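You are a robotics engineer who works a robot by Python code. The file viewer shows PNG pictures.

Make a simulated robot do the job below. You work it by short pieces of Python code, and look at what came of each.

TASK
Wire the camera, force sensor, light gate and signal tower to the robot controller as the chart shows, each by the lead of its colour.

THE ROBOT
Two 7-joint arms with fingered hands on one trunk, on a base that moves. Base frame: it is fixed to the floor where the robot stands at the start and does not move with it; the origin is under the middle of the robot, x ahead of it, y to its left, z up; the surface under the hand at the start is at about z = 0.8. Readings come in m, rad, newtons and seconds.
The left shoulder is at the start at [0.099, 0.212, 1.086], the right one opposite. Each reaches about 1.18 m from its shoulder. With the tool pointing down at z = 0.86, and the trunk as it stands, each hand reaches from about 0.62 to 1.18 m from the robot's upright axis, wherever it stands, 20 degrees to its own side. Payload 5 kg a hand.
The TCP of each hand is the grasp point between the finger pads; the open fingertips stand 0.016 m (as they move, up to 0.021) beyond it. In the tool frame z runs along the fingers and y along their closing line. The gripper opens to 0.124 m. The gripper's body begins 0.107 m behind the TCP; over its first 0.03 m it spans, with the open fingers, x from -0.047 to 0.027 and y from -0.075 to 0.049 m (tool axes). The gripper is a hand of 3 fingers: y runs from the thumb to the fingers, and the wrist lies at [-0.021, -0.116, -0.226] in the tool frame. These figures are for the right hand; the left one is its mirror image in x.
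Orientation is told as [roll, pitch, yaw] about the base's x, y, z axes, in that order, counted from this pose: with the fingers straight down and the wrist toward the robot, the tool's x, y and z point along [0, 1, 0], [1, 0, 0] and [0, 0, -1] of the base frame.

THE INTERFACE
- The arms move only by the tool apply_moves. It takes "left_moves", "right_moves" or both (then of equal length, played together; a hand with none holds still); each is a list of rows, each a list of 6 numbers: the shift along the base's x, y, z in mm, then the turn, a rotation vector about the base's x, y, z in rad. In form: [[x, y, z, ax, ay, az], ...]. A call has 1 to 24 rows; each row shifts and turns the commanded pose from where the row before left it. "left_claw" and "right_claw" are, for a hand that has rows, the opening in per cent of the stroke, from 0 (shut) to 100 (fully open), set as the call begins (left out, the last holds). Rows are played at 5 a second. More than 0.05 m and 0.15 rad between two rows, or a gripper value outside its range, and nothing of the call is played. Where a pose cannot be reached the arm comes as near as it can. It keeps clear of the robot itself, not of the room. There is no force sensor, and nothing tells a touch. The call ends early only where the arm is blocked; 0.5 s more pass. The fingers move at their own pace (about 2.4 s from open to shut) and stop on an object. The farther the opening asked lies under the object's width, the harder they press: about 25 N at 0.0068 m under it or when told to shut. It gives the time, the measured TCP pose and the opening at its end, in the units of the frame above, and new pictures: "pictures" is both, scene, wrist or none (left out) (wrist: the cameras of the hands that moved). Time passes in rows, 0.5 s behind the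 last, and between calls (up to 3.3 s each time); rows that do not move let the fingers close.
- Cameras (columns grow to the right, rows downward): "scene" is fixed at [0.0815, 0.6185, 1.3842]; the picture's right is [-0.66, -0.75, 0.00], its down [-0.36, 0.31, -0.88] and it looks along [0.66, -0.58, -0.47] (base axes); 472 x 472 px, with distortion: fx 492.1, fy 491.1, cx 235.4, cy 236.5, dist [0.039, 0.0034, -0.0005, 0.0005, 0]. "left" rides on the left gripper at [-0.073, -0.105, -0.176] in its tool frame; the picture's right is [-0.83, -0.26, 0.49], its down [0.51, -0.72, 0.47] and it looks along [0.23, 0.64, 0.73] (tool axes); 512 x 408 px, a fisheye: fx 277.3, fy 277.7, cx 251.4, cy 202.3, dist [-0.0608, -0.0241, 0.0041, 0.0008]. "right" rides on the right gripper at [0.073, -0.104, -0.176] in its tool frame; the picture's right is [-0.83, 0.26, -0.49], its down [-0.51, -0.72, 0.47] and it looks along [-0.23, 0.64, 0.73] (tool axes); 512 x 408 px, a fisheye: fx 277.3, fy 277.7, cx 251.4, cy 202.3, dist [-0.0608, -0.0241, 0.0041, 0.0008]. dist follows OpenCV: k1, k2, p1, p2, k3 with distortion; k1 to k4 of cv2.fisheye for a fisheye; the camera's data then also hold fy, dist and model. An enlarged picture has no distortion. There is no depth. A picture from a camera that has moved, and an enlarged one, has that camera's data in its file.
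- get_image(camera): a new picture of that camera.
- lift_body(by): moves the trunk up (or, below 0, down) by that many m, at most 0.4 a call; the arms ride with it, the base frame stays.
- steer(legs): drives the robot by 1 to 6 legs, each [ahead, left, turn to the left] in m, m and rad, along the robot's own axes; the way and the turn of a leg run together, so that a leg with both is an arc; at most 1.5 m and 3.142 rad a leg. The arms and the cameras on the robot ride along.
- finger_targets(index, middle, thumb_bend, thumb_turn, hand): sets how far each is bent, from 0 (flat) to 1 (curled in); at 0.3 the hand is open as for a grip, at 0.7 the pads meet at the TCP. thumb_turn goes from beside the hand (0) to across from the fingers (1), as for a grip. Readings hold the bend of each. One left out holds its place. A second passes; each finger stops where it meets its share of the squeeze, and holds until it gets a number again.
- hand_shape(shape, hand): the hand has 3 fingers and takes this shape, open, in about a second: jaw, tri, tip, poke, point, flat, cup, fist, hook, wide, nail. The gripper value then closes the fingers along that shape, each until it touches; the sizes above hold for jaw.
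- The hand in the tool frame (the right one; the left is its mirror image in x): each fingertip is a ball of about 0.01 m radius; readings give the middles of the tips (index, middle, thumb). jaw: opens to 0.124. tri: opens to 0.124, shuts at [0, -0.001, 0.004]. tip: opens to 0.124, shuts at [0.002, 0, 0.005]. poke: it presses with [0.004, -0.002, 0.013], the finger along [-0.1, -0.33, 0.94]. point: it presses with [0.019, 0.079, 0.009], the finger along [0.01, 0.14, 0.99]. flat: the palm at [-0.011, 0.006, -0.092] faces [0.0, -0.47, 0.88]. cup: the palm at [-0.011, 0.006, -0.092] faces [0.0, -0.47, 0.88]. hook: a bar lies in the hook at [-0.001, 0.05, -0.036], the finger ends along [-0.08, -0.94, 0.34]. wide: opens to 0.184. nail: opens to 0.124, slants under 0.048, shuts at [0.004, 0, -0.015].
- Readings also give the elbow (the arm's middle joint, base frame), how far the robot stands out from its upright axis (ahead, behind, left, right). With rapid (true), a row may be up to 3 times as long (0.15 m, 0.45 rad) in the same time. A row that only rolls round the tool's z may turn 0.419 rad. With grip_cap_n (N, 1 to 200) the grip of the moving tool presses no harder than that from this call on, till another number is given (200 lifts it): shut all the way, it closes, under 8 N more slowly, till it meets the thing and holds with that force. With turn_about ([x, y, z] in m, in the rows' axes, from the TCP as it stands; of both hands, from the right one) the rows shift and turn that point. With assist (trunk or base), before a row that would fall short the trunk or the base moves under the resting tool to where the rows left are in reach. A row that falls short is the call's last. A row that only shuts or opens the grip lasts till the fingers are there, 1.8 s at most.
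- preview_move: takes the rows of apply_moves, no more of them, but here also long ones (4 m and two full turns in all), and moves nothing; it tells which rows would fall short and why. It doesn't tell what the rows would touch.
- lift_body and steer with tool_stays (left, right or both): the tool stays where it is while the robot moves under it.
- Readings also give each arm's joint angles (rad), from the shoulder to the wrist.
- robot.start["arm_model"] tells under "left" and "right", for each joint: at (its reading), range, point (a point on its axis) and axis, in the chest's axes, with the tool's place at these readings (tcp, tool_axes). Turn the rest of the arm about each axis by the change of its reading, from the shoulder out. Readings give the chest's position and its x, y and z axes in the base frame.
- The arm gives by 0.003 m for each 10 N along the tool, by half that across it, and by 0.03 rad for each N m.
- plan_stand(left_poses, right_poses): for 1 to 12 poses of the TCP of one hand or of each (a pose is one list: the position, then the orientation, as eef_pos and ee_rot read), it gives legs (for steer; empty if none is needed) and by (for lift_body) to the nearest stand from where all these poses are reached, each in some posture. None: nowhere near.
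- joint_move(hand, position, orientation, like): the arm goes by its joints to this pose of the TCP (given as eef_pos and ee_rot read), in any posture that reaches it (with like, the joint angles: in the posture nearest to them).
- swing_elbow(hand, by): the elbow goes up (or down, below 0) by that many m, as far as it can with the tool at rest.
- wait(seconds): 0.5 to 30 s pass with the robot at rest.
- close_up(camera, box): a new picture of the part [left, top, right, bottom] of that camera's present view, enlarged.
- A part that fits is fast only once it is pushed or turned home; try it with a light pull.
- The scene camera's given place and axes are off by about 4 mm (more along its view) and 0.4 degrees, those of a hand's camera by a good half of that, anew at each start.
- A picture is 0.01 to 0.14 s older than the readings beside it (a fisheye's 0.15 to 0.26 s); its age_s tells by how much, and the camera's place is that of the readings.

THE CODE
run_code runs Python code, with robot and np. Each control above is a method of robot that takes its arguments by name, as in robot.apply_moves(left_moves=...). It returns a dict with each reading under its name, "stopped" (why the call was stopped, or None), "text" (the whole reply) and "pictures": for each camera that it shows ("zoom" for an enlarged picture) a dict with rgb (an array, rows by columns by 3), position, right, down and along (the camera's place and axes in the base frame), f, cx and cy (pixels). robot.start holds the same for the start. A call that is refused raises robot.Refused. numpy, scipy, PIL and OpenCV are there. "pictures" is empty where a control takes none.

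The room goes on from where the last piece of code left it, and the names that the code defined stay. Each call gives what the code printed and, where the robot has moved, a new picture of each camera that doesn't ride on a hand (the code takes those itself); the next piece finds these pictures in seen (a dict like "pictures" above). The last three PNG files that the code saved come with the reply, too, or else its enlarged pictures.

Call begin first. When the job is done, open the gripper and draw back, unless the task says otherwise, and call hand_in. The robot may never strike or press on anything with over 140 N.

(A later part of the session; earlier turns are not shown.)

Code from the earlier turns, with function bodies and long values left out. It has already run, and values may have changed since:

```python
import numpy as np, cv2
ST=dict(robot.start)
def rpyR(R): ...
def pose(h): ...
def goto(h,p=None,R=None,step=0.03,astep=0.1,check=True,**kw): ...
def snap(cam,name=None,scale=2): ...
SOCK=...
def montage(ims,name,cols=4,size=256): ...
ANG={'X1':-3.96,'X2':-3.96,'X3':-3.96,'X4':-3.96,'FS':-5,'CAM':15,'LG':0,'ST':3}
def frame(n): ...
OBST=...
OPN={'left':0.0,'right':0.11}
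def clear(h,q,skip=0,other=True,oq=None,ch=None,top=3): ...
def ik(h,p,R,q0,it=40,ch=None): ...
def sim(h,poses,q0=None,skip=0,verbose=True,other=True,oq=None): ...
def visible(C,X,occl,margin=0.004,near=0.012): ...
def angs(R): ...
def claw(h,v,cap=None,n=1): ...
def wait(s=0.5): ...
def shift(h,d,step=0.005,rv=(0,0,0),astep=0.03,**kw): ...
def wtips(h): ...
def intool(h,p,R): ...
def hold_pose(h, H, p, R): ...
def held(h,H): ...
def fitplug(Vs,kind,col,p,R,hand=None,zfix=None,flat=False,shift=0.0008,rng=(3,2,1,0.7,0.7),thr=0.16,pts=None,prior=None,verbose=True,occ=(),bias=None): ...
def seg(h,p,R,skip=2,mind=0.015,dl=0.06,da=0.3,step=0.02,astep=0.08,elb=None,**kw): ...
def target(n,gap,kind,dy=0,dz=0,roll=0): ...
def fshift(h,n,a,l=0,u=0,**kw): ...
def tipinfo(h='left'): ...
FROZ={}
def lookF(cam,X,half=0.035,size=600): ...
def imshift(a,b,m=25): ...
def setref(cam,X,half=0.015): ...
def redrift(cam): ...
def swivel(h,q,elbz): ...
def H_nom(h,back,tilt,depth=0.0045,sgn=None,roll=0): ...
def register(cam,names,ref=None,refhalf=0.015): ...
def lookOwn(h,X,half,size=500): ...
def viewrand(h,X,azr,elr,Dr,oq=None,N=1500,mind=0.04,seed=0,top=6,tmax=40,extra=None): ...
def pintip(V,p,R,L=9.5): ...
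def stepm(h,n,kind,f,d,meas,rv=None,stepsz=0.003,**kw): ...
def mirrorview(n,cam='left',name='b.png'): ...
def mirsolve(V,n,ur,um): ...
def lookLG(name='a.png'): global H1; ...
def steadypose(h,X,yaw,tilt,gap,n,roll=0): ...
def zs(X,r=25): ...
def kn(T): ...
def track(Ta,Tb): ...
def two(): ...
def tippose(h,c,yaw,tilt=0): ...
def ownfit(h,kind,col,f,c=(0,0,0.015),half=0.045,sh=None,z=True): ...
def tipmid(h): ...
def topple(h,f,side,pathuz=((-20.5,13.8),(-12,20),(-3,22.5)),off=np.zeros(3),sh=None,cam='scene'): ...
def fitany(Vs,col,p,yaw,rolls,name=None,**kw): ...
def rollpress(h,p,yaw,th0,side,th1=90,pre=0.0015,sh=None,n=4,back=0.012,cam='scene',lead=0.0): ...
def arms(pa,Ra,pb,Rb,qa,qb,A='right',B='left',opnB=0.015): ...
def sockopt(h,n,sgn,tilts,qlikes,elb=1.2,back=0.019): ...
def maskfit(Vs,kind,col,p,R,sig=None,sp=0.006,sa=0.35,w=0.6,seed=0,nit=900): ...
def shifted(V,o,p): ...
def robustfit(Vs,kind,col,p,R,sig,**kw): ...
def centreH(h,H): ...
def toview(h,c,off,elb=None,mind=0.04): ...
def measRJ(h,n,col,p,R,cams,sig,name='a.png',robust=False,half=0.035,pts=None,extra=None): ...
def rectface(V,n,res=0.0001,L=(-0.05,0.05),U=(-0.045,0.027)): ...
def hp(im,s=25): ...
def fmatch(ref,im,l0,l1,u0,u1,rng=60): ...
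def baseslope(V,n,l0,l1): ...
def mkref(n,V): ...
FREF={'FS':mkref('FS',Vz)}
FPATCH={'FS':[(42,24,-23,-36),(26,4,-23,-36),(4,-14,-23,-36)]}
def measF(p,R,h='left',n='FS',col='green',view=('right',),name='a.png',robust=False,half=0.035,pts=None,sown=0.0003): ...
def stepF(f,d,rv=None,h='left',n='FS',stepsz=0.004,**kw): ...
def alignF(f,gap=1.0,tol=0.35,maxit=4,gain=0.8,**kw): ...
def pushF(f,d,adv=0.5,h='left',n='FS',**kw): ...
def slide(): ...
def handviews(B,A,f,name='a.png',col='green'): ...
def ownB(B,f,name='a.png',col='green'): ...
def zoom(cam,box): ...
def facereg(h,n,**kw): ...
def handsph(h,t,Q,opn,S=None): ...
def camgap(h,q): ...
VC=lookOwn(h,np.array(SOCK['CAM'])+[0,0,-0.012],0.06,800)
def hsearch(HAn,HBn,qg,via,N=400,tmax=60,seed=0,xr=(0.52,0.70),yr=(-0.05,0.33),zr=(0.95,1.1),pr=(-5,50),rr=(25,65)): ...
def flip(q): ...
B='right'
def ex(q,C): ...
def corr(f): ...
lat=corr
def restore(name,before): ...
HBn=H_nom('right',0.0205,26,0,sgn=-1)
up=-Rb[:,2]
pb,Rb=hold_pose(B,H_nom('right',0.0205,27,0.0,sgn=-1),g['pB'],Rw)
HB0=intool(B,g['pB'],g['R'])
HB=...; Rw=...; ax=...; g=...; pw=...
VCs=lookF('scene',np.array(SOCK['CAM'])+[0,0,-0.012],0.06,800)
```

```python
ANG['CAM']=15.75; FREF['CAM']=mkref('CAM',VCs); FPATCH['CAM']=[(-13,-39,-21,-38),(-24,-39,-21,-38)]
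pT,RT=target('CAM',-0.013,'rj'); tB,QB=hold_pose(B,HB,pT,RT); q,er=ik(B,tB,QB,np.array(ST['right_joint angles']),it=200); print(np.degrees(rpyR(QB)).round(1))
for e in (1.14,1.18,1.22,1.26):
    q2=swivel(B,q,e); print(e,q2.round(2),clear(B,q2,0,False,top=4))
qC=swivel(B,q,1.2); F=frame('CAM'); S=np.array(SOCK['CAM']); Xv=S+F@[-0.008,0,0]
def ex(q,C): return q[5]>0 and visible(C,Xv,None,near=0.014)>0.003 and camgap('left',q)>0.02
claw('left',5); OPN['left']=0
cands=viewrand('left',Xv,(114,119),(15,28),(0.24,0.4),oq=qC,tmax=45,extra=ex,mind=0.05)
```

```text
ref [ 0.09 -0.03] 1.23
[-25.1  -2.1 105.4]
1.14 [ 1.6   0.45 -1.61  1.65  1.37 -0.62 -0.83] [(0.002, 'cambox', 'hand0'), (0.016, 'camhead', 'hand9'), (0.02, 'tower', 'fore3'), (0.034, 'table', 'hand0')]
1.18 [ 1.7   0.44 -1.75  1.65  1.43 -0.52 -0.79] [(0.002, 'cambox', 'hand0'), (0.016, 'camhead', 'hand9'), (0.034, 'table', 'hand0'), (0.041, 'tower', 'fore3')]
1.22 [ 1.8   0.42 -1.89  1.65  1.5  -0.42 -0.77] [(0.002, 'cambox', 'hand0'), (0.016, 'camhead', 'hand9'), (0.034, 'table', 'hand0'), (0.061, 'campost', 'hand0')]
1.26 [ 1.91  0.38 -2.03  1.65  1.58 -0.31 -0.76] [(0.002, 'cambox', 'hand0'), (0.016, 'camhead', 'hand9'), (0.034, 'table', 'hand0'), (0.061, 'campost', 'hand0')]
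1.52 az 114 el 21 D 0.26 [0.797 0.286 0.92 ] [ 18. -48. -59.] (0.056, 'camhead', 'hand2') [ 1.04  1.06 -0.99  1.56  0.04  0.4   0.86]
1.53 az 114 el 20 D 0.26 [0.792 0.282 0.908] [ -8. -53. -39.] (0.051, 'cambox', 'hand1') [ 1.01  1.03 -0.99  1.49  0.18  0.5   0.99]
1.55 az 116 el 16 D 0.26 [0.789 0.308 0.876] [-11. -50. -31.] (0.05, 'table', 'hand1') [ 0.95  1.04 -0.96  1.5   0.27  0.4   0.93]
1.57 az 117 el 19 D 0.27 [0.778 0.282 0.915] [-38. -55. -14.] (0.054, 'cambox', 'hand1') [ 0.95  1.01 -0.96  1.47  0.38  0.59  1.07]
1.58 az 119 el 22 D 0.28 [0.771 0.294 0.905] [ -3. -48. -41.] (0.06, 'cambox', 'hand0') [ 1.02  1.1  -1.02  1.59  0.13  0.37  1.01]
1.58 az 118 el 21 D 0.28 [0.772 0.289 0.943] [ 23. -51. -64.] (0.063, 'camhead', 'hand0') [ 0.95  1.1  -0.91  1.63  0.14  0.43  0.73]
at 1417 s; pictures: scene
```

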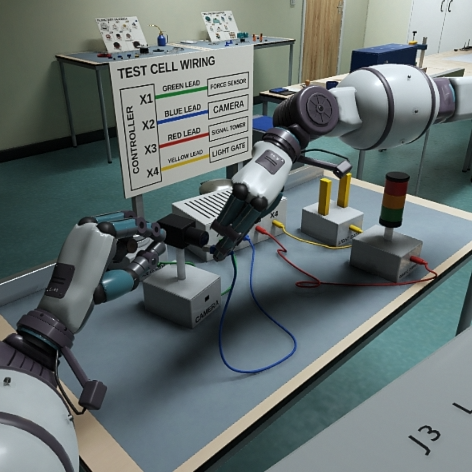

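```python
c=cands[3]; pV,RV=c[1],c[2]
wl=[(pV+[-0.04,0.07,0.09],RV),(pV+[0,0.01,0.03],RV),(pV,RV)]
q_,res=sim('left',wl); assert min(r[1][0] for r in res)>0.035 and max(r[0] for r in res)<0.003
for p,R in wl: seg('left',p,R,skip=0,mind=0.035)
wait(1.0); L1=snap('left')
sh=register('left',['CAM'],ref=S+F@[0,0.043,0.02]); V=lookF('left',S+F@[-0.01,0,0],0.07,700)
montage([V['rgb'],sh[0],sh[1]],'a.png',3,600); tipinfo('right')
```

```text
[0.7379 0.3525 1.0048] err 0.000 path (0.083, 'righthand2', 'hand1') end [(0.122, 'scenecam', 'upper4'), (0.139, 'camhead', 'hand0'), (0.156, 'table', 'fore7')] q [ 0.94  1.23 -0.92  1.61  0.44  0.61  1.15] elb [0.17 0.65 1.15]
[0.7779 0.2925 0.9448] err 0.000 path (0.07, 'camhead', 'hand0') end [(0.07, 'camhead', 'hand0'), (0.079, 'cambox', 'hand1'), (0.085, 'table', 'fore7')] q [ 0.97  1.05 -0.95  1.51  0.38  0.57  1.1 ] elb [0.22 0.61 1.09]
[0.7779 0.2825 0.9148] err 0.000 path (0.054, 'cambox', 'hand1') end [(0.054, 'cambox', 'hand1'), (0.055, 'table', 'fore7'), (0.064, 'camhead', 'hand0')] q [ 0.94  1.01 -0.96  1.47  0.38  0.59  1.07] elb [0.22 0.6  1.07]
left [0.7377 0.3509 1.0053] [-38.6 -54.7 -13.5] w 0.0066 q [0.923, 1.223, -0.901, 1.613, 0.428, 0.609, 1.154] elb [0.1722, 0.6492, 1.1474] t 1420.3
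  clear [(0.124, 'scenecam', 'upper4'), (0.137, 'camhead', 'hand0')]
left [0.7788 0.292  0.9439] [-38.  -54.3 -13.8] w 0.0066 q [0.958, 1.049, -0.941, 1.504, 0.36, 0.569, 1.119] elb [0.2201, 0.6127, 1.0884] t 1422.4
  clear [(0.071, 'camhead', 'hand0'), (0.078, 'cambox', 'hand1')]
left [0.7783 0.2843 0.9152] [-38.6 -54.8 -12.8] w 0.0066 q [0.92, 1.005, -0.923, 1.471, 0.367, 0.588, 1.07] elb [0.2168, 0.6001, 1.0692] t 1423.1
  clear [(0.054, 'table', 'fore7'), (0.055, 'cambox', 'hand1')]
 reg left CAM [-0.91  2.21] score 0.63
t 1424.1 w 0.0095 [0.003  0.0144 0.0056] [-0.0003 -0.0153  0.004 ] d 29.9
at 1424 s; pictures: scene, a.png
```

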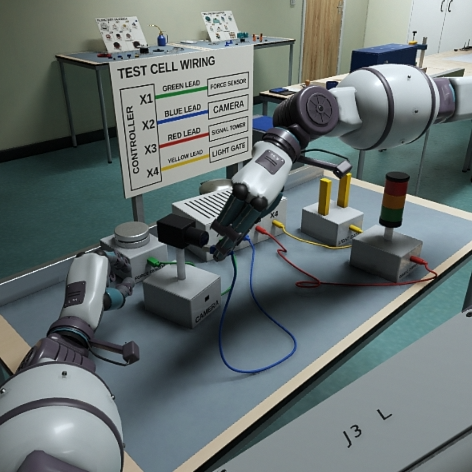

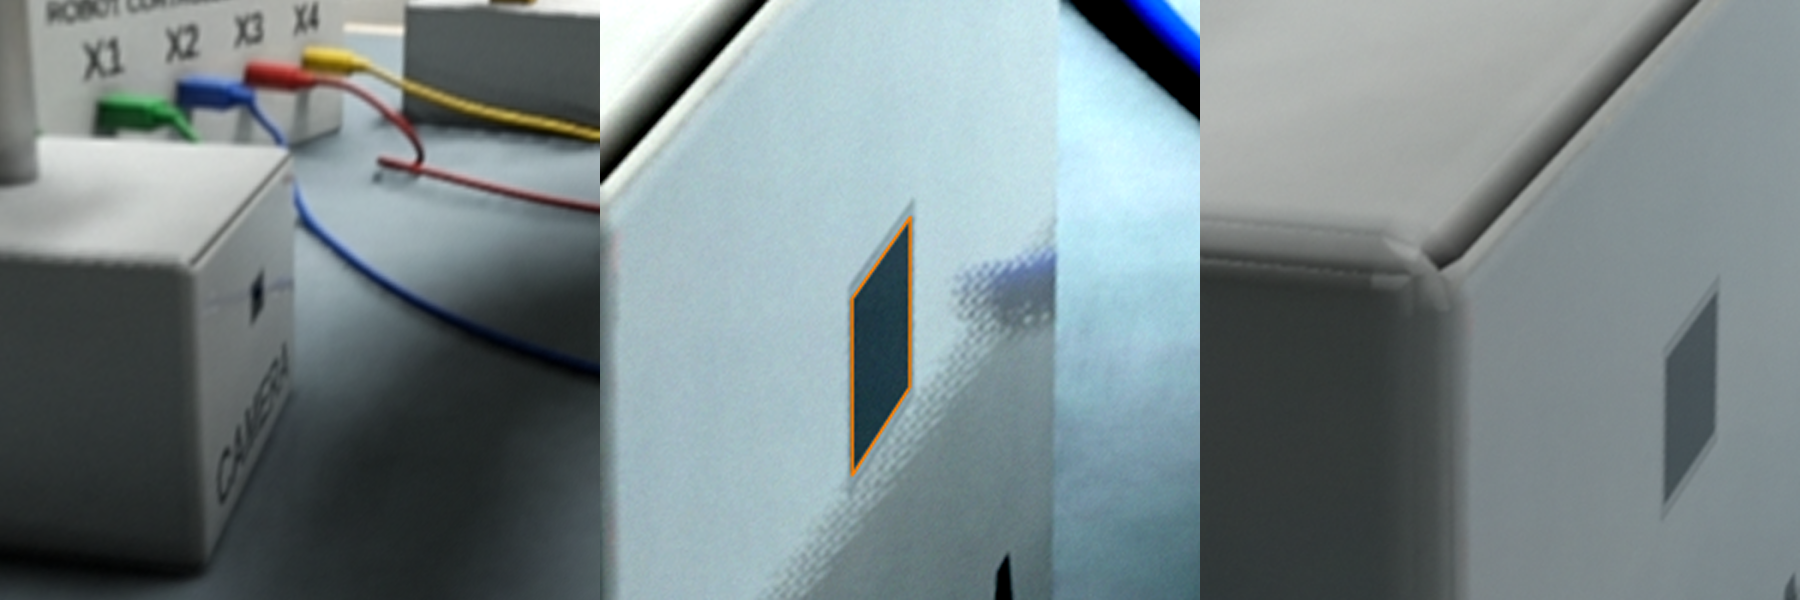

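```python
setref('left',S+F@[0.007,0.048,0.027],0.010)
XB=S+F@[0.02,0.048,-0.01]; BOX0=lookF('scene',S+F@[0.05,0.048,0.0],0.06,400)['rgb']; XBX=S+F@[0.118,0.048,0.02]; BX0=lookF('scene',XBX,0.012,300)['rgb']
def camslide():
    d,s=imshift(BX0,lookF('scene',XBX,0.012,300)['rgb']); print('   box in scene picture moved',(d*0.08).round(2),'mm, score %.2f'%s); return d*0.08
p1,R1_=target('CAM',0.018,'rj'); t1,Q1=hold_pose(B,HB,p1,R1_)
wr=[(t1+F@[-0.045,0.02,0.09],Q1),(t1+F@[-0.025,0,0.02],Q1),(t1,Q1)]
q_,res=sim(B,wr,skip=2); assert min(r[1][0] for r in res)>0.02
for p,R in wr: seg(B,p,R,step=0.012,astep=0.06,mind=0.02,elb=1.21)
wait(0.5); tipinfo(B)
KW=dict(h='right',n='CAM',col='blue',view=('left',))
p,R=held(B,HB); f=measF(p,R,robust=True,**KW); camslide()
montage([lookOwn(B,p,0.08,700)['rgb'],lookF('left',p+[0,0,0.06],0.1,700)['rgb'],BX0,FROZ['left']['ref'][2]],'b.png',4,480)
```

```text
[0.6109 0.1478 0.9383] err 0.000 path (0.078, 'camhead', 'hand3') end [(0.08, 'camhead', 'hand15'), (0.104, 'tower', 'fore4'), (0.119, 'cambox', 'hand2')] q [ 1.8   0.52 -1.73  1.94  1.24 -0.62 -0.46] elb [ 0.48 -0.42  1.23]
[0.6355 0.1339 0.8683] err 0.000 path (0.052, 'tower', 'fore4') end [(0.052, 'tower', 'fore4'), (0.066, 'cambox', 'hand2'), (0.067, 'camhead', 'hand15')] q [ 1.73  0.51 -1.78  1.83  1.26 -0.53 -0.58] elb [ 0.48 -0.42  1.19]
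[0.6596 0.1407 0.8483] err 0.000 path (0.039, 'cambox', 'hand2') end [(0.039, 'cambox', 'hand2'), (0.044, 'tower', 'fore4'), (0.047, 'camhead', 'hand9')] q [ 1.72  0.48 -1.79  1.74  1.33 -0.5  -0.67] elb [ 0.48 -0.4   1.19]
right [0.6112 0.1482 0.9378] [-25.4  -2.  105.1] w 0.0095 q [1.782, 0.52, -1.7, 1.944, 1.222, -0.641, -0.456] elb [0.4803, -0.4194, 1.2157] t 1427.1
  clear [(0.079, 'camhead', 'hand15'), (0.101, 'tower', 'fore4')]
right [0.6365 0.1331 0.8696] [-25.1  -2.  105.5] w 0.0095 q [1.712, 0.52, -1.749, 1.838, 1.255, -0.553, -0.593] elb [0.4737, -0.4191, 1.1868] t 1429.5
  clear [(0.048, 'tower', 'fore4'), (0.067, 'cambox', 'hand2')]
right [0.6601 0.1421 0.8488] [-25.1  -2.  105.5] w 0.0095 q [1.693, 0.48, -1.754, 1.747, 1.316, -0.527, -0.681] elb [0.4832, -0.4016, 1.1811] t 1430.5
  clear [(0.039, 'tower', 'fore3'), (0.04, 'cambox', 'hand2')]
t 1431.0 w 0.0095 [0.003  0.0144 0.0056] [ 0.0009 -0.0148  0.0041] d 29.3
 drift left [-0.58 -0.45] 0.97
 facereg [([-0.8, 2.6], 0.95), ([-0.7, 2.7], 0.94)] [-1.36 -0.17 -1.52]
maskfit [0.6875 0.1543 0.8529] [11.2 11.6  5.4] [[-0.0, 0.0], [0.1, -0.1]] -39.0
fit [0.6893 0.1551 0.8499] [10.8  6.9  8.1] n [29, 20] med 0.22 offs [[-0.0, -0.0], [-0.1, 0.1]] bias [ 0.   -0.01]
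tip rel socket [ahead,left,up] mm [-4.91  3.39  6.51] yaw,pitch,roll [-4.9  6.9  8.1]
   box in scene picture moved [-0.  0.] mm, score 1.00
at 1431 s; pictures: scene, a.png, b.png
```

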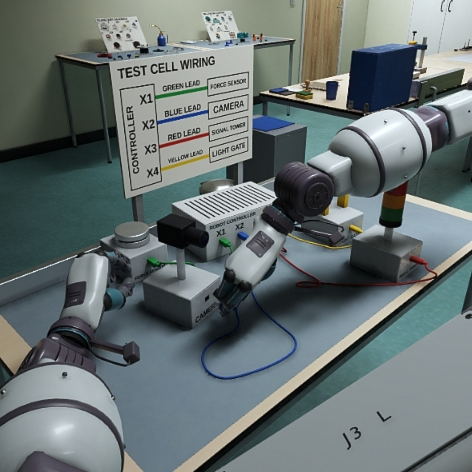

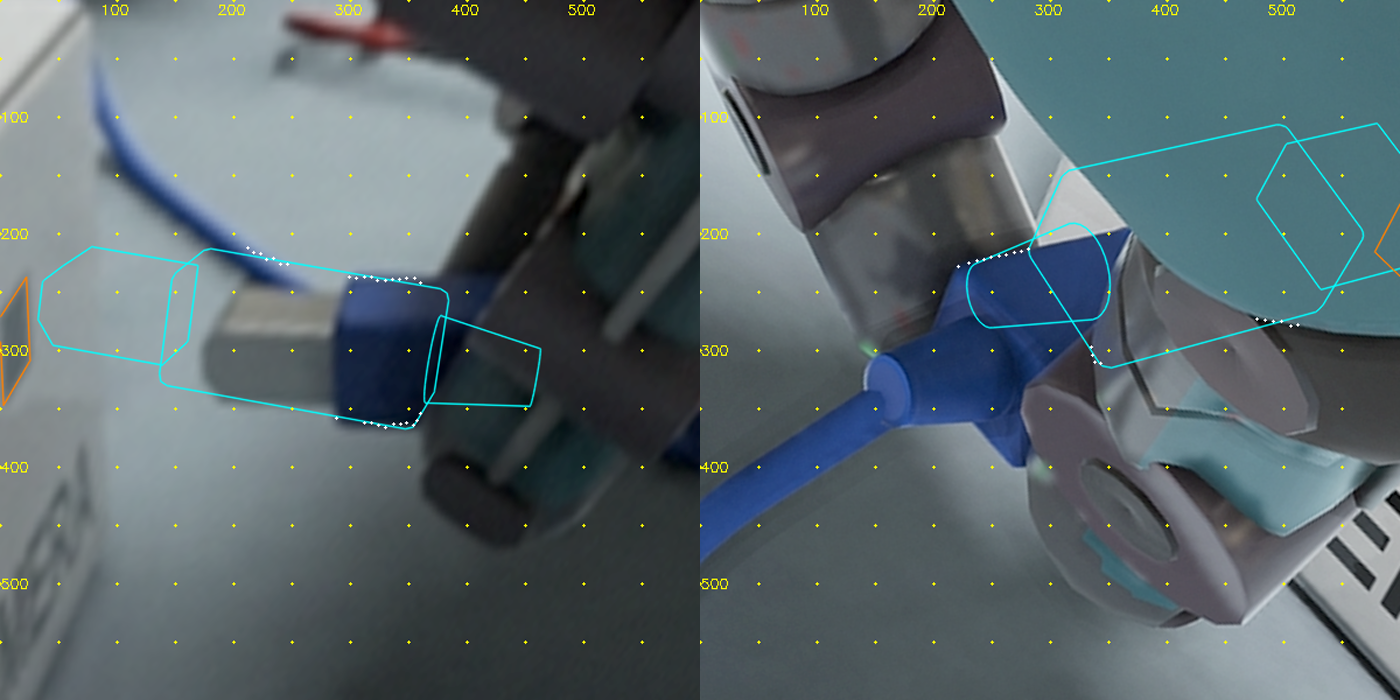

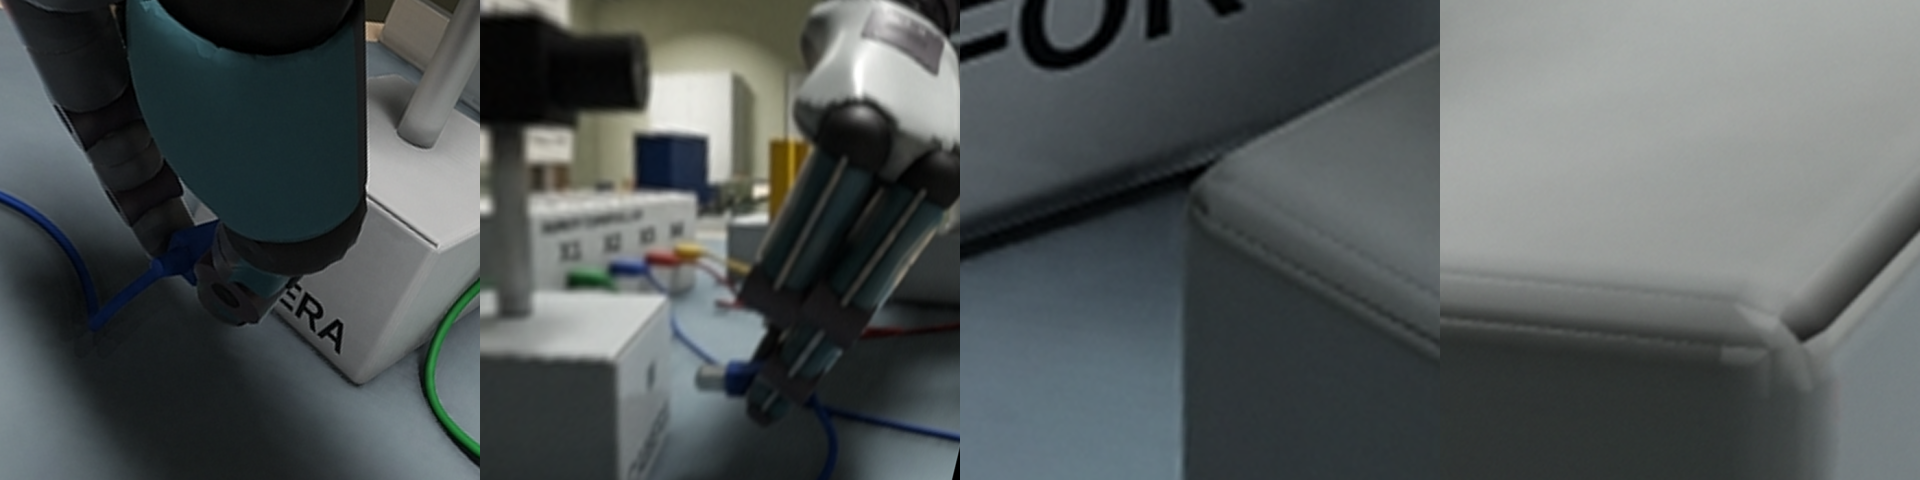

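```python
p,R=held(B,HB); f=measF(p-R[:,0]*0.0028+[0,0,-0.001],R,**KW)
```

```text
drift left [0.02 0.07] 0.97
 facereg [([-0.8, 2.6], 0.95), ([-0.7, 2.7], 0.94)] [-1.36 -0.17 -1.52]
fit [0.6756 0.1465 0.8452] [15.7 -0.5  1.5] n [53, 63] med 0.10 offs [[-0.0, -0.0], [-0.1, 0.0]] bias [-0.07  0.01]
tip rel socket [ahead,left,up] mm [-20.27  -0.07   0.19] yaw,pitch,roll [-0.  -0.5  1.5]
at 1431 s; pictures: a.png
```

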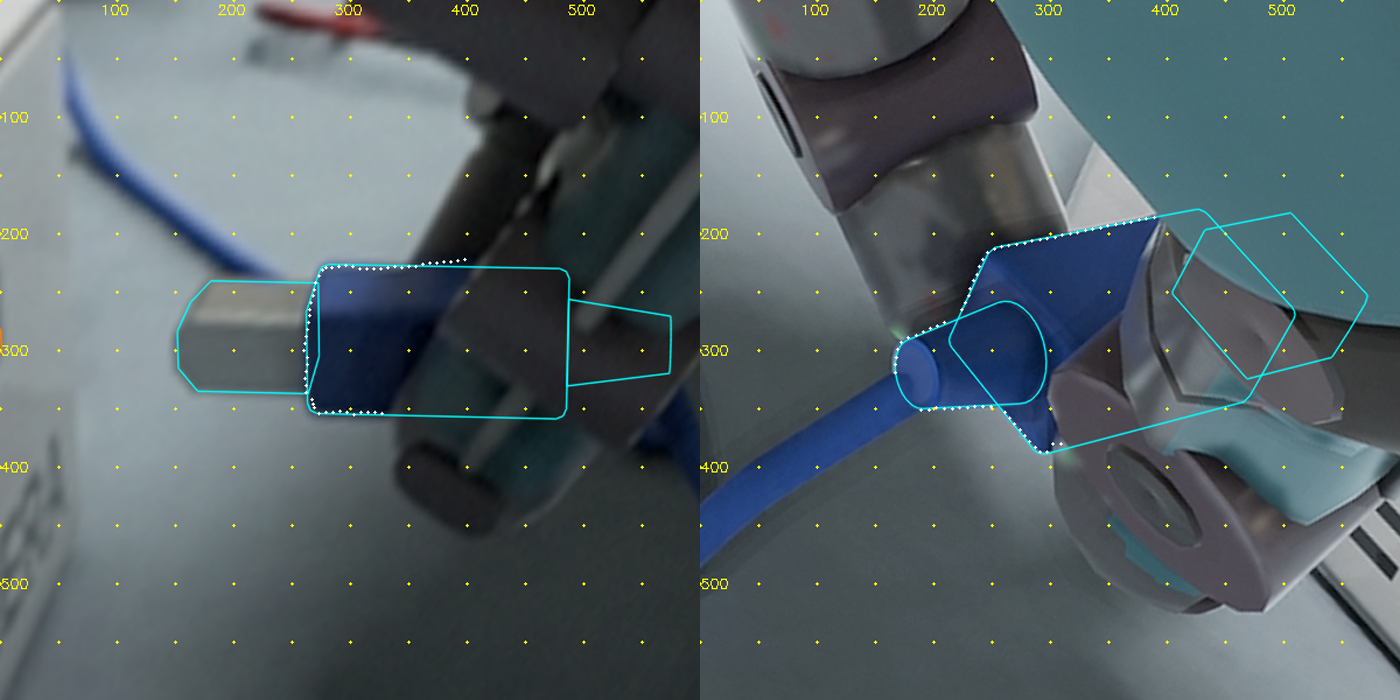

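```python
e,a=f['e'],f['a']
f=stepF(f,[-e[0]-7,-e[1],-e[2]],rv=[-a[2],0,0],**KW)
f=alignF(f,gap=1.2,**KW)
montage([lookF('left',S+F@[-0.015,0,0],0.025,700)['rgb'],lookF('left',S+F@[-0.015,0,0.07],0.09,700)['rgb'],lookF('scene',S+F@[-0.01,0,0],0.035,700)['rgb']],'b.png',3,640)
```

```text
drift left [-0.16  0.04] 0.96
 facereg [([0.7, -0.1], 0.95), ([0.7, 0.0], 0.94)] [ 0.33 -0.56 -0.1 ]
fit [0.6882 0.1497 0.8451] [15.1 -0.3 -2.4] n [47, 65] med 0.06 offs [[-0.0, -0.0], [-0.0, 0.0]] bias [-0.01  0.02]
tip rel socket [ahead,left,up] mm [-7.27 -0.53  0.13] yaw,pitch,roll [-0.6 -0.3 -2.4]
   clear [(0.027, 'cambox', 'hand2'), (0.035, 'camhead', 'hand9')]
shift [ 5.7  2.1 -0.1] got [6.9 1.9 0. ] at [0.6776 0.1475 0.8475] w 0.0095
 drift left [ 0.21 -0.12] 0.97
 facereg [([-0.2, 1.0], 0.94), ([-0.1, 1.1], 0.94)] [-0.47 -0.2  -0.57]
fit [0.6941 0.1518 0.8447] [15.2 -0.7 -1.4] n [46, 64] med 0.07 offs [[-0.0, -0.0], [-0.1, 0.0]] bias [-0.04  0.02]
tip rel socket [ahead,left,up] mm [-0.97 -0.13 -0.4 ] yaw,pitch,roll [-0.5 -0.7 -1.4]
   clear [(0.021, 'cambox', 'hand2'), (0.028, 'camhead', 'hand9')]
shift [-0.2  0.   0.3] got [ 0.  -0.1  0. ] at [0.6776 0.1474 0.8475] w 0.0095
 drift left [-0.03 -0.01] 0.97
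 facereg [([-0.2, 1.0], 0.94), ([-0.1, 1.1], 0.94)] [-0.47 -0.2  -0.57]
fit [0.6942 0.1517 0.8446] [15.2 -0.7 -1.5] n [46, 64] med 0.07 offs [[-0.0, -0.0], [-0.1, 0.0]] bias [-0.05  0.03]
tip rel socket [ahead,left,up] mm [-0.94 -0.2  -0.42] yaw,pitch,roll [-0.5 -0.7 -1.5]
   clear [(0.021, 'cambox', 'hand2'), (0.028, 'camhead', 'hand9')]
shift [-0.3  0.1  0.3] got [-1.3 -1.5  1.4] at [0.6763 0.1459 0.8489] w 0.0095
 drift left [ 0. -0.] 0.97
 facereg [([-0.5, -0.2], 0.95), ([-0.5, -0.1], 0.94)] [-0.17  0.46  0.18]
fit [0.694  0.152  0.8458] [15.2 -0.4 -1.3] n [43, 64] med 0.05 offs [[-0.0, -0.0], [-0.0, 0.0]] bias [-0.04  0.04]
tip rel socket [ahead,left,up] mm [-1.03  0.09  0.87] yaw,pitch,roll [-0.6 -0.4 -1.3]
   clear [(0.021, 'cambox', 'hand2'), (0.029, 'camhead', 'hand9')]
shift [-0.1 -0.1 -0.7] got [ 0.6  0.7 -2.2] at [0.6769 0.1466 0.8467] w 0.0095
 drift left [0.01 0.01] 0.97
 facereg [([-0.3, -0.7], 0.94), ([-0.3, -0.6], 0.94)] [0.12 0.45 0.43]
fit [0.6941 0.1518 0.8447] [15.4 -0.7 -1.5] n [46, 64] med 0.08 offs [[0.0, 0.0], [0.0, -0.0]] bias [-0.05  0.02]
tip rel socket [ahead,left,up] mm [-0.97 -0.09 -0.4 ] yaw,pitch,roll [-0.4 -0.7 -1.5]
   clear [(0.021, 'cambox', 'hand2'), (0.029, 'camhead', 'hand9')]
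at 1437 s; pictures: scene, a.png, b.png
```

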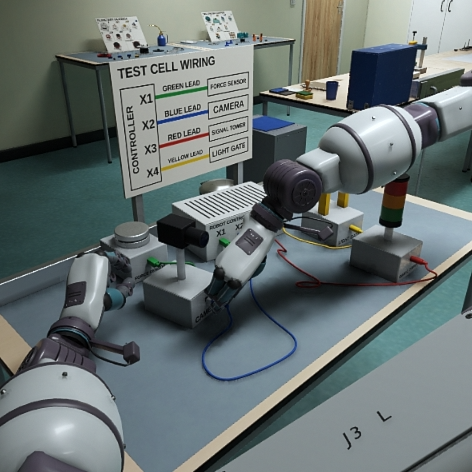

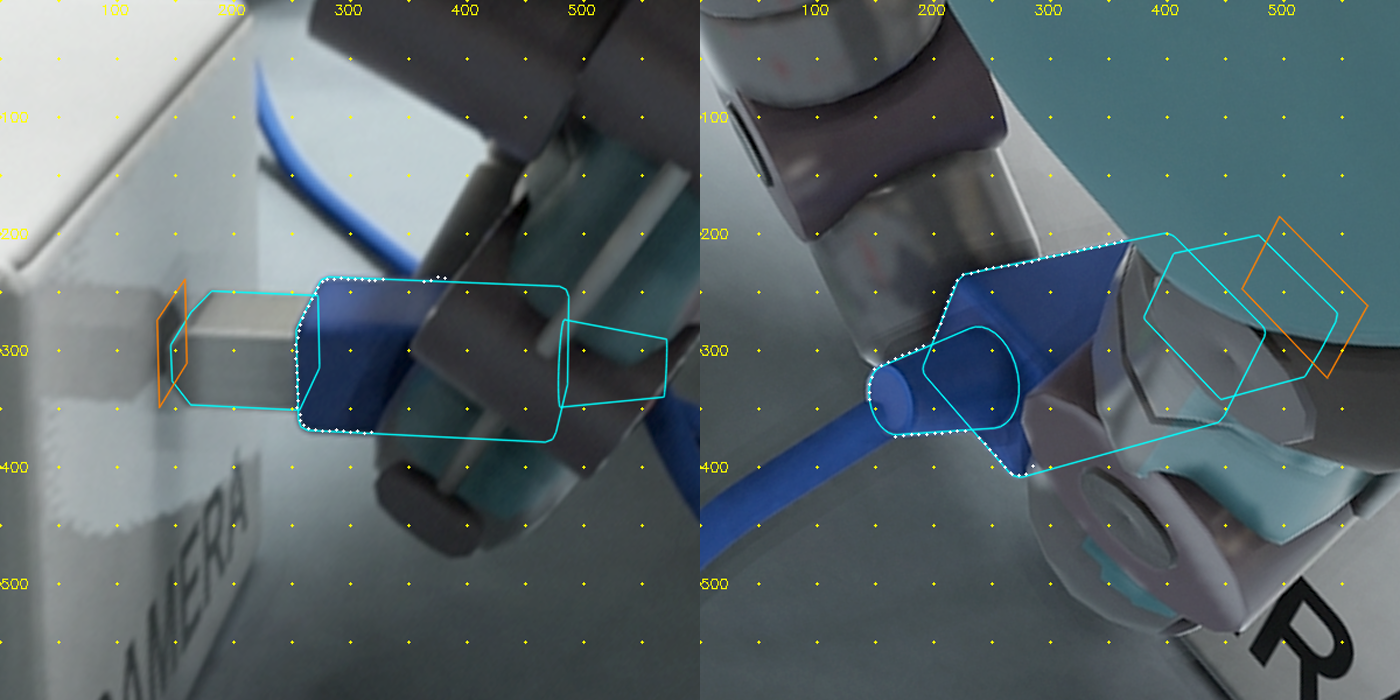

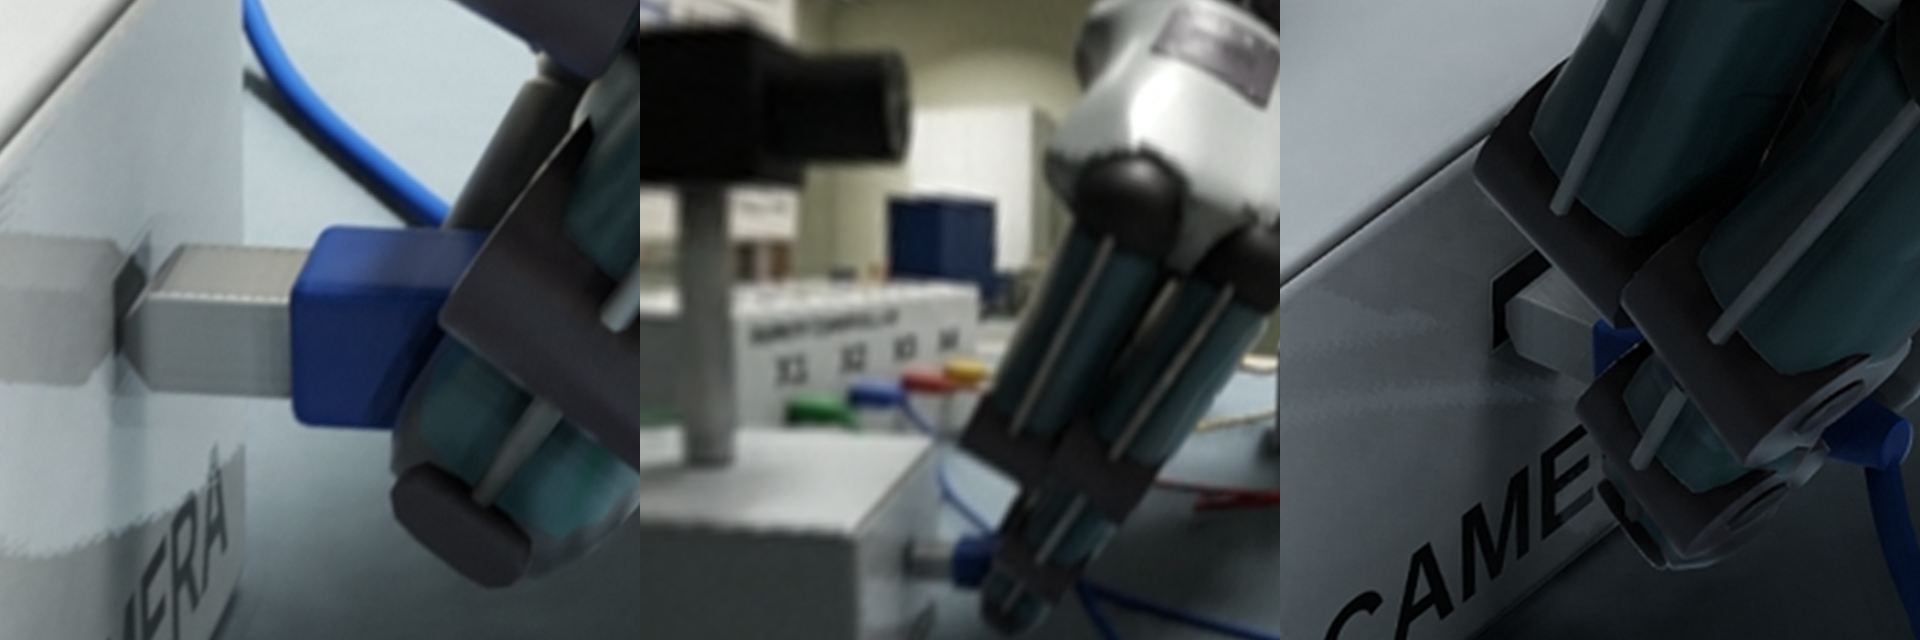

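```python
f=pushF(f,[3,0,0.2],adv=0.9,**KW); camslide()
if f['e'][0]>0.8:
    f=pushF(f,[3]+lat(f),adv=0.8,**KW); camslide()
    if f['e'][0]>2.8:
        claw(B,0,cap=25); f=pushF(f,[3]+lat(f),adv=0.7,**KW); camslide()
```

```text
shift [2.9 0.8 0.2] got [2.6 1.3 1.5] at [0.6795 0.1479 0.8482] w 0.0095
 drift left [-0.05  0.03] 0.96
 facereg [([0.2, 0.7], 0.92), ([0.2, 0.8], 0.94)] [-0.2  -0.4  -0.46]
fit [0.6968 0.1527 0.8451] [15.   0.3 -1.1] n [51, 64] med 0.06 offs [[-0.0, -0.0], [-0.1, 0.0]] bias [-0.05  0.03]
tip rel socket [ahead,left,up] mm [ 1.82 -0.06  0.27] yaw,pitch,roll [-0.7  0.3 -1.1]
   pinch in plug [-17.7  -0.2  -2. ] w 0.0095
   box in scene picture moved [-0.  0.] mm, score 1.00
shift [ 2.9  0.6 -0.2] got [ 2.3 -0.1  0.3] at [0.6818 0.1478 0.8485] w 0.0095
 drift left [-0.2  0.2] 0.97
 facereg [([-0.9, 1.1], 0.92), ([-0.9, 1.2], 0.94)] [-0.84  0.37 -0.46]
fit [0.6982 0.1534 0.8452] [15.   0.3 -0.5] n [50, 64] med 0.08 offs [[-0.0, -0.0], [-0.1, 0.0]] bias [-0.04  0.03]
tip rel socket [ahead,left,up] mm [3.36 0.19 0.37] yaw,pitch,roll [-0.8  0.3 -0.5]
   pinch in plug [-17.   -1.2  -1.9] w 0.0095
   box in scene picture moved [-0. -0.] mm, score 1.00
shift [ 2.9  0.6 -0.2] got [ 2.  -0.1 -1. ] at [0.6837 0.1486 0.848 ] w 0.0087
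 drift left [ 0.05 -0.07] 0.97
 facereg [([-0.1, -0.1], 0.92), ([-0.1, 0.0], 0.94)] [-0.03  0.1   0.05]
fit [0.7009 0.1541 0.8452] [16.2 -0.2 -1.2] n [49, 65] med 0.06 offs [[-0.0, -0.0], [-0.1, 0.0]] bias [-0.04  0.03]
tip rel socket [ahead,left,up] mm [6.18 0.43 0.23] yaw,pitch,roll [ 0.4 -0.2 -1.2]
   pinch in plug [-17.8  -1.5  -2.1] w 0.0087
   box in scene picture moved [-0.01 -0.  ] mm, score 1.00
at 1442 s; pictures: scene, a.png
```

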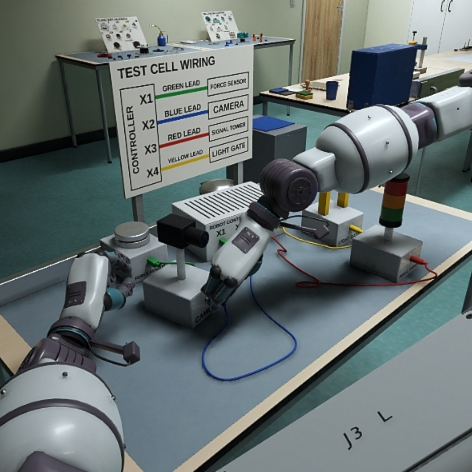

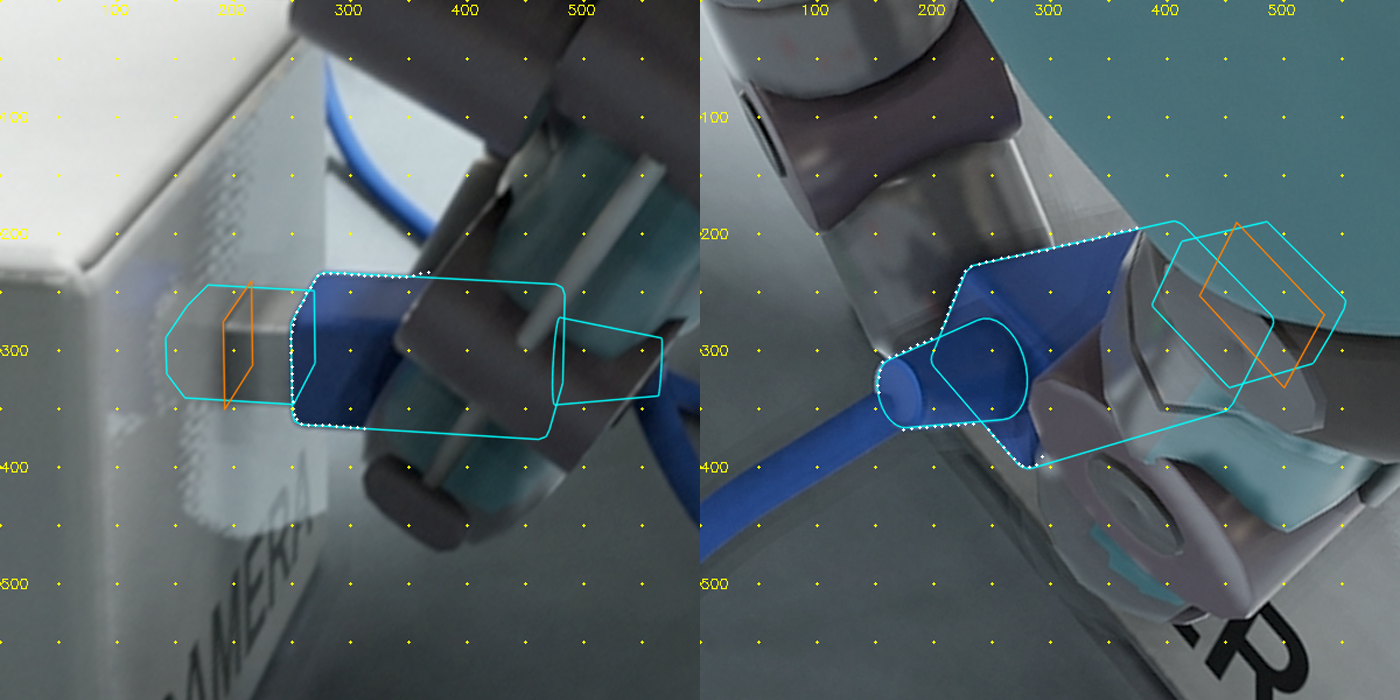

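```python
for i in range(4):
    f=pushF(f,[2.5]+lat(f),adv=0.5,**KW); d=camslide()
    if f['e'][0]>12.2 or np.linalg.norm(d)>0.6: break
```

```text
shift [ 2.4  0.8 -0.1] got [ 2.1  1.5 -0.8] at [0.6858 0.1501 0.8472] w 0.0087
 drift left [-0.35  0.19] 0.97
 facereg [([-0.1, 0.9], 0.92), ([0.0, 1.0], 0.93)] [-0.38 -0.26 -0.51]
fit [0.7018 0.1541 0.8449] [15.6  0.9 -0.8] n [47, 64] med 0.07 offs [[-0.0, -0.0], [-0.1, 0.0]] bias [-0.04  0.02]
tip rel socket [ahead,left,up] mm [7.04 0.05 0.26] yaw,pitch,roll [-0.2  0.9 -0.8]
   pinch in plug [-16.2  -0.6  -2.4] w 0.0087
   box in scene picture moved [-0.01 -0.  ] mm, score 0.99
shift [ 2.4  0.6 -0.3] got [-1.3 -1.   0.9] at [0.6845 0.1491 0.8481] w 0.0087
 drift left [-0.16  0.11] 0.96
 facereg [([0.4, -1.0], 0.93), ([0.4, -0.9], 0.93)] [ 0.54 -0.02  0.44]
fit [0.7023 0.1548 0.8452] [15.3  1.  -0.2] n [48, 66] med 0.06 offs [[0.0, 0.0], [0.0, 0.0]] bias [-0.02  0.04]
tip rel socket [ahead,left,up] mm [7.67 0.5  0.51] yaw,pitch,roll [-0.5  1.  -0.2]
   pinch in plug [-18.4  -1.9  -1.6] w 0.0087
   box in scene picture moved [-0.01 -0.  ] mm, score 0.99
shift [ 2.4  0.6 -0.3] got [2.2 2.4 0.2] at [0.6867 0.1515 0.8483] w 0.0087
 drift left [-0.22  0.14] 0.96
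 facereg [([0.9, 0.9], 0.93), ([0.9, 1.0], 0.93)] [ 0.03 -1.04 -0.7 ]
fit [0.7031 0.155  0.845 ] [14.4  1.7  0.9] n [51, 65] med 0.09 offs [[0.0, -0.0], [0.0, 0.0]] bias [0.01 0.03]
tip rel socket [ahead,left,up] mm [8.55 0.33 0.46] yaw,pitch,roll [-1.4  1.7  0.9]
   pinch in plug [-17.4  -0.2  -1.7] w 0.0087
   box in scene picture moved [-0.02 -0.01] mm, score 0.99
shift [ 2.5  0.3 -0.4] got [ 4.  -0.4 -1.4] at [0.6907 0.1511 0.8469] w 0.0087
 drift left [ 0.01 -0.12] 0.96
 facereg [([-0.3, 0.2], 0.93), ([-0.3, 0.3], 0.94)] [-0.23  0.16 -0.07]
fit [0.7068 0.1557 0.8449] [14.8  2.5  0. ] n [54, 66] med 0.07 offs [[-0.0, -0.0], [0.0, 0.1]] bias [0.04 0.02]
tip rel socket [ahead,left,up] mm [12.31  0.11  0.61] yaw,pitch,roll [-1.   2.5  0. ]
   pinch in plug [-17.   -1.7  -1.8] w 0.0087
   box in scene picture moved [-0.03 -0.01] mm, score 0.99
at 1446 s; pictures: scene, a.png
```

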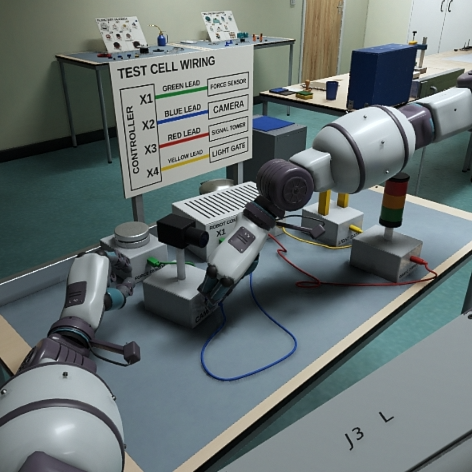

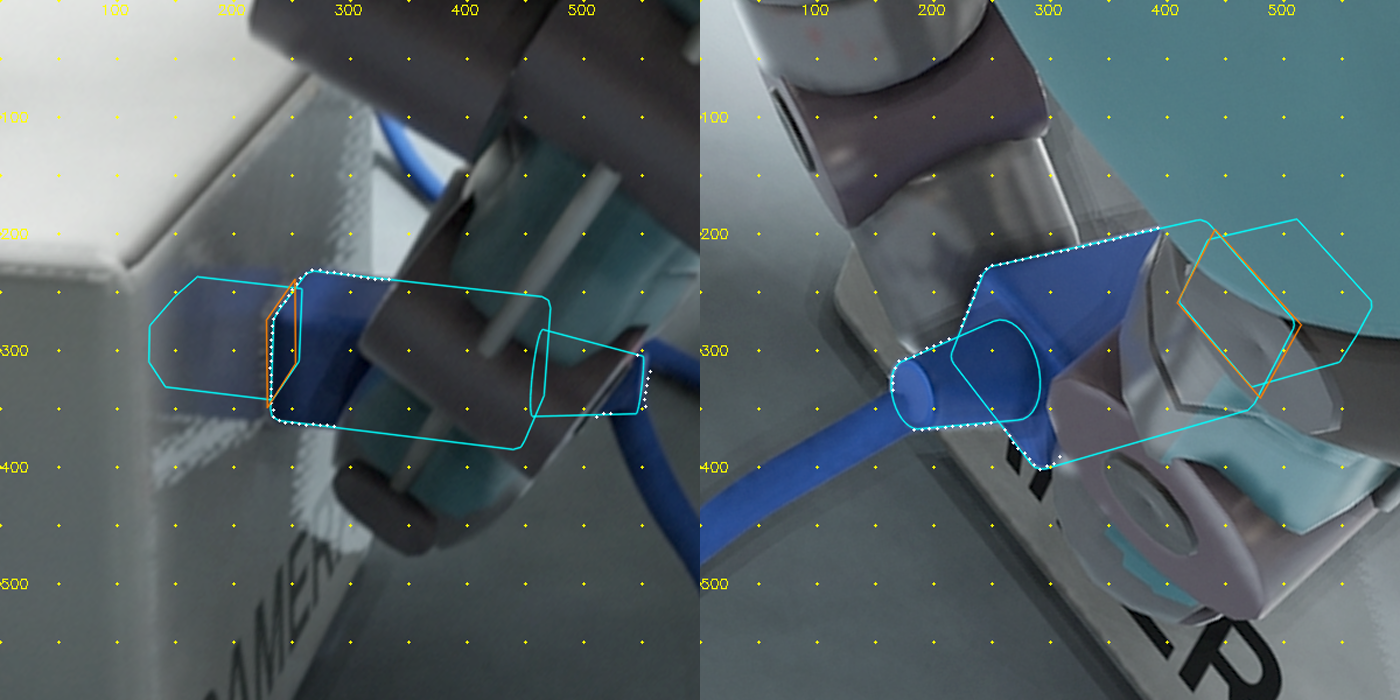

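```python
f=pushF(f,[1.5,-0.2,1.3],adv=0.3,**KW); camslide()
f=pushF(f,[-6,0.6,0],adv=0,**KW)
claw(B,0,cap=4); wait(0.5)
f=pushF(f,[-4,0,0],adv=0,**KW); camslide()
```

```text
shift [1.5 0.2 1.3] got [0.4 0.9 1. ] at [0.6911 0.152  0.8479] w 0.0087
 drift left [-0.23  0.3 ] 0.95
 facereg [([0.6, 0.5], 0.93), ([0.6, 0.6], 0.93)] [ 0.06 -0.67 -0.42]
fit [0.7071 0.1557 0.8452] [15.2  0.9 -0.9] n [47, 66] med 0.07 offs [[0.0, 0.0], [0.1, 0.0]] bias [0.06 0.02]
tip rel socket [ahead,left,up] mm [12.55  0.03  0.46] yaw,pitch,roll [-0.6  0.9 -0.9]
   pinch in plug [-16.6  -0.6  -1.5] w 0.0087
   box in scene picture moved [-0.04 -0.01] mm, score 0.98
shift [-5.9 -1.1  0. ] got [-1.8 -2.3  0.6] at [0.6893 0.1497 0.8485] w 0.0087
 drift left [ 0.94 -0.86] 0.97
 facereg [([-0.3, 0.2], 0.94), ([-0.4, 0.3], 0.94)] [-0.25  0.2  -0.06]
fit [0.7071 0.1561 0.8452] [16.   0.2 -1.3] n [50, 66] med 0.08 offs [[-0.0, -0.0], [-0.1, 0.1]] bias [0.01 0.05]
tip rel socket [ahead,left,up] mm [12.71  0.67  0.35] yaw,pitch,roll [ 0.2  0.2 -1.3]
   pinch in plug [-18.6  -1.6  -1.9] w 0.0087
shift [-3.8 -1.1  0. ] got [-0.5  0.6 -0.8] at [0.6885 0.1505 0.8481] w 0.011
 drift left [ 0.47 -0.32] 0.96
 facereg [([0.5, 0.5], 0.92), ([0.6, 0.6], 0.94)] [ 0.03 -0.63 -0.41]
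fit [0.7074 0.1559 0.845 ] [16.2  0.2 -2. ] n [51, 65] med 0.08 offs [[-0.0, -0.0], [-0.1, 0.1]] bias [-0.04  0.04]
tip rel socket [ahead,left,up] mm [12.94  0.46  0.19] yaw,pitch,roll [ 0.5  0.2 -2. ]
   pinch in plug [-19.3  -0.7  -1.8] w 0.011
   box in scene picture moved [-0.04  0.  ] mm, score 0.98
at 1452 s; pictures: scene, a.png
```

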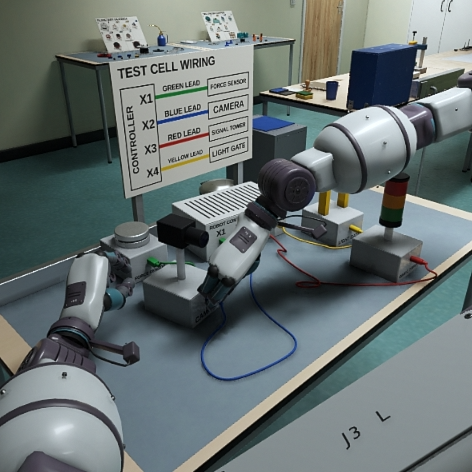

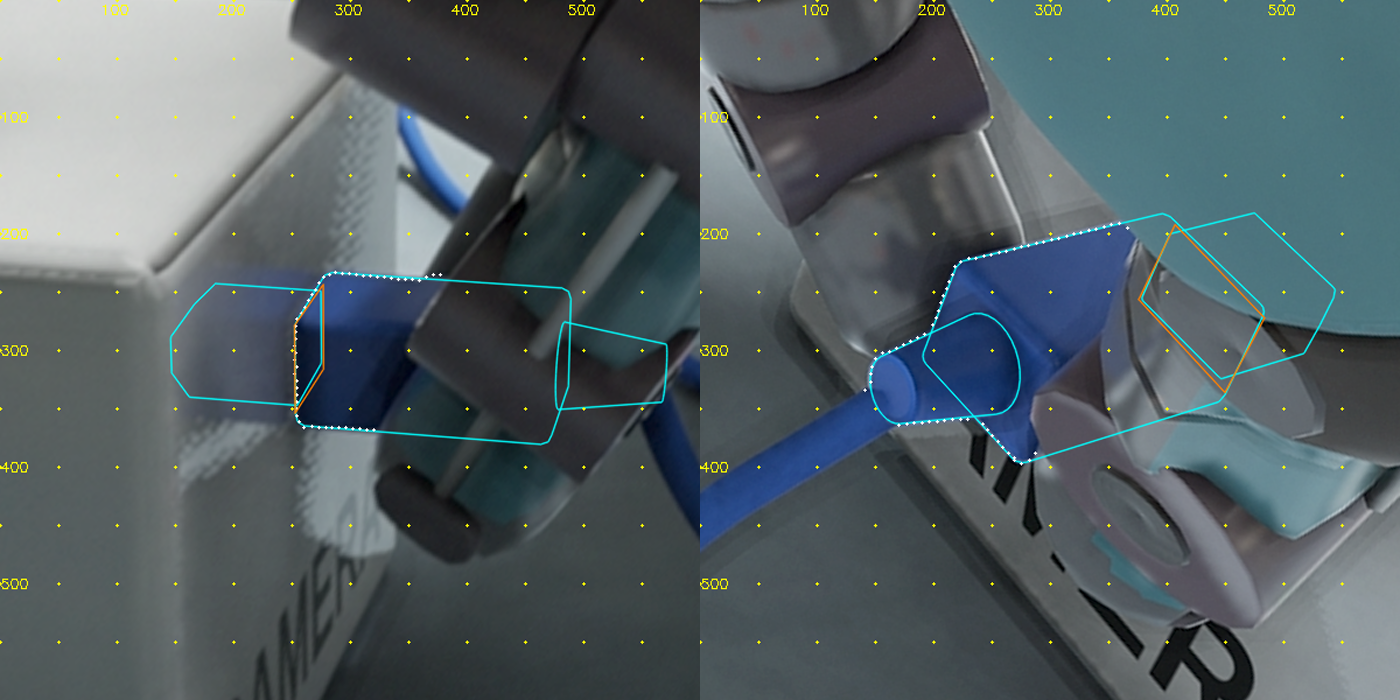

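```python
f=pushF(f,[-1.5,0,0],adv=0,**KW)
fshift(B,'CAM',2,0,0); claw(B,22,cap=200); OPN[B]=0.015; wait(0.5); tipinfo(B)
F=frame('CAM'); shift(B,F@[-0.018,0,0.03],step=0.006); p,R=pose(B); seg(B,p+F@[-0.05,-0.02,0.08],R,skip=0,step=0.015,mind=0.01)
OBST['bluCAM']=('box',np.array(SOCK['CAM'])+F@[-0.022,0,0],F,np.array([0.022,0.0075,0.006]))
wait(0.5); redrift('left'); Va=lookF('left',S+F@[-0.015,0,0],0.028,700); Vb=lookF('scene',S+F@[-0.015,0,0],0.04,700)
montage([Va['rgb'],Vb['rgb']],'a.png',2,700); camslide()
```

```text
shift [-1.4 -0.4  0. ] got [-0.6 -1.1 -1.5] at [0.6879 0.1494 0.8466] w 0.0111
 drift left [-0.03  0.08] 0.96
 facereg [([-0.5, -0.1], 0.91), ([-0.5, 0.0], 0.94)] [-0.2   0.42  0.13]
fit [0.7075 0.1555 0.845 ] [16.4  0.  -2.1] n [59, 63] med 0.07 offs [[-0.0, -0.0], [-0.2, 0.1]] bias [-0.05  0.04]
tip rel socket [ahead,left,up] mm [12.95  0.07  0.07] yaw,pitch,roll [ 0.6  0.  -2.1]
   pinch in plug [-19.4  -0.8  -3. ] w 0.0111
shift [1.9 0.5 0. ] got [0.5 0.3 0. ] at [0.6884 0.1497 0.8466] w 0.0111
t 1455.8 w 0.0262 [0.0018 0.0237 0.0062] [-0.0001 -0.0241  0.0046] d 47.9
shift [-17.3  -4.9  30. ] got [-18.6  -4.2  31.5] at [0.6693 0.1452 0.8782] w 0.0262
right [0.6268 0.1116 0.957 ] [-24.9  -0.7 105.4] w 0.0262 q [1.84, 0.579, -1.717, 1.948, 1.349, -0.644, -0.565] elb [0.4723, -0.4423, 1.2434] t 1460.4
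  clear [(0.067, 'camhead', 'hand0'), (0.108, 'cambox', 'hand0')]
 drift left [-0.28  0.26] 0.97
   box in scene picture moved [-0.04 -0.01] mm, score 0.98
at 1461 s; pictures: scene, a.png
```

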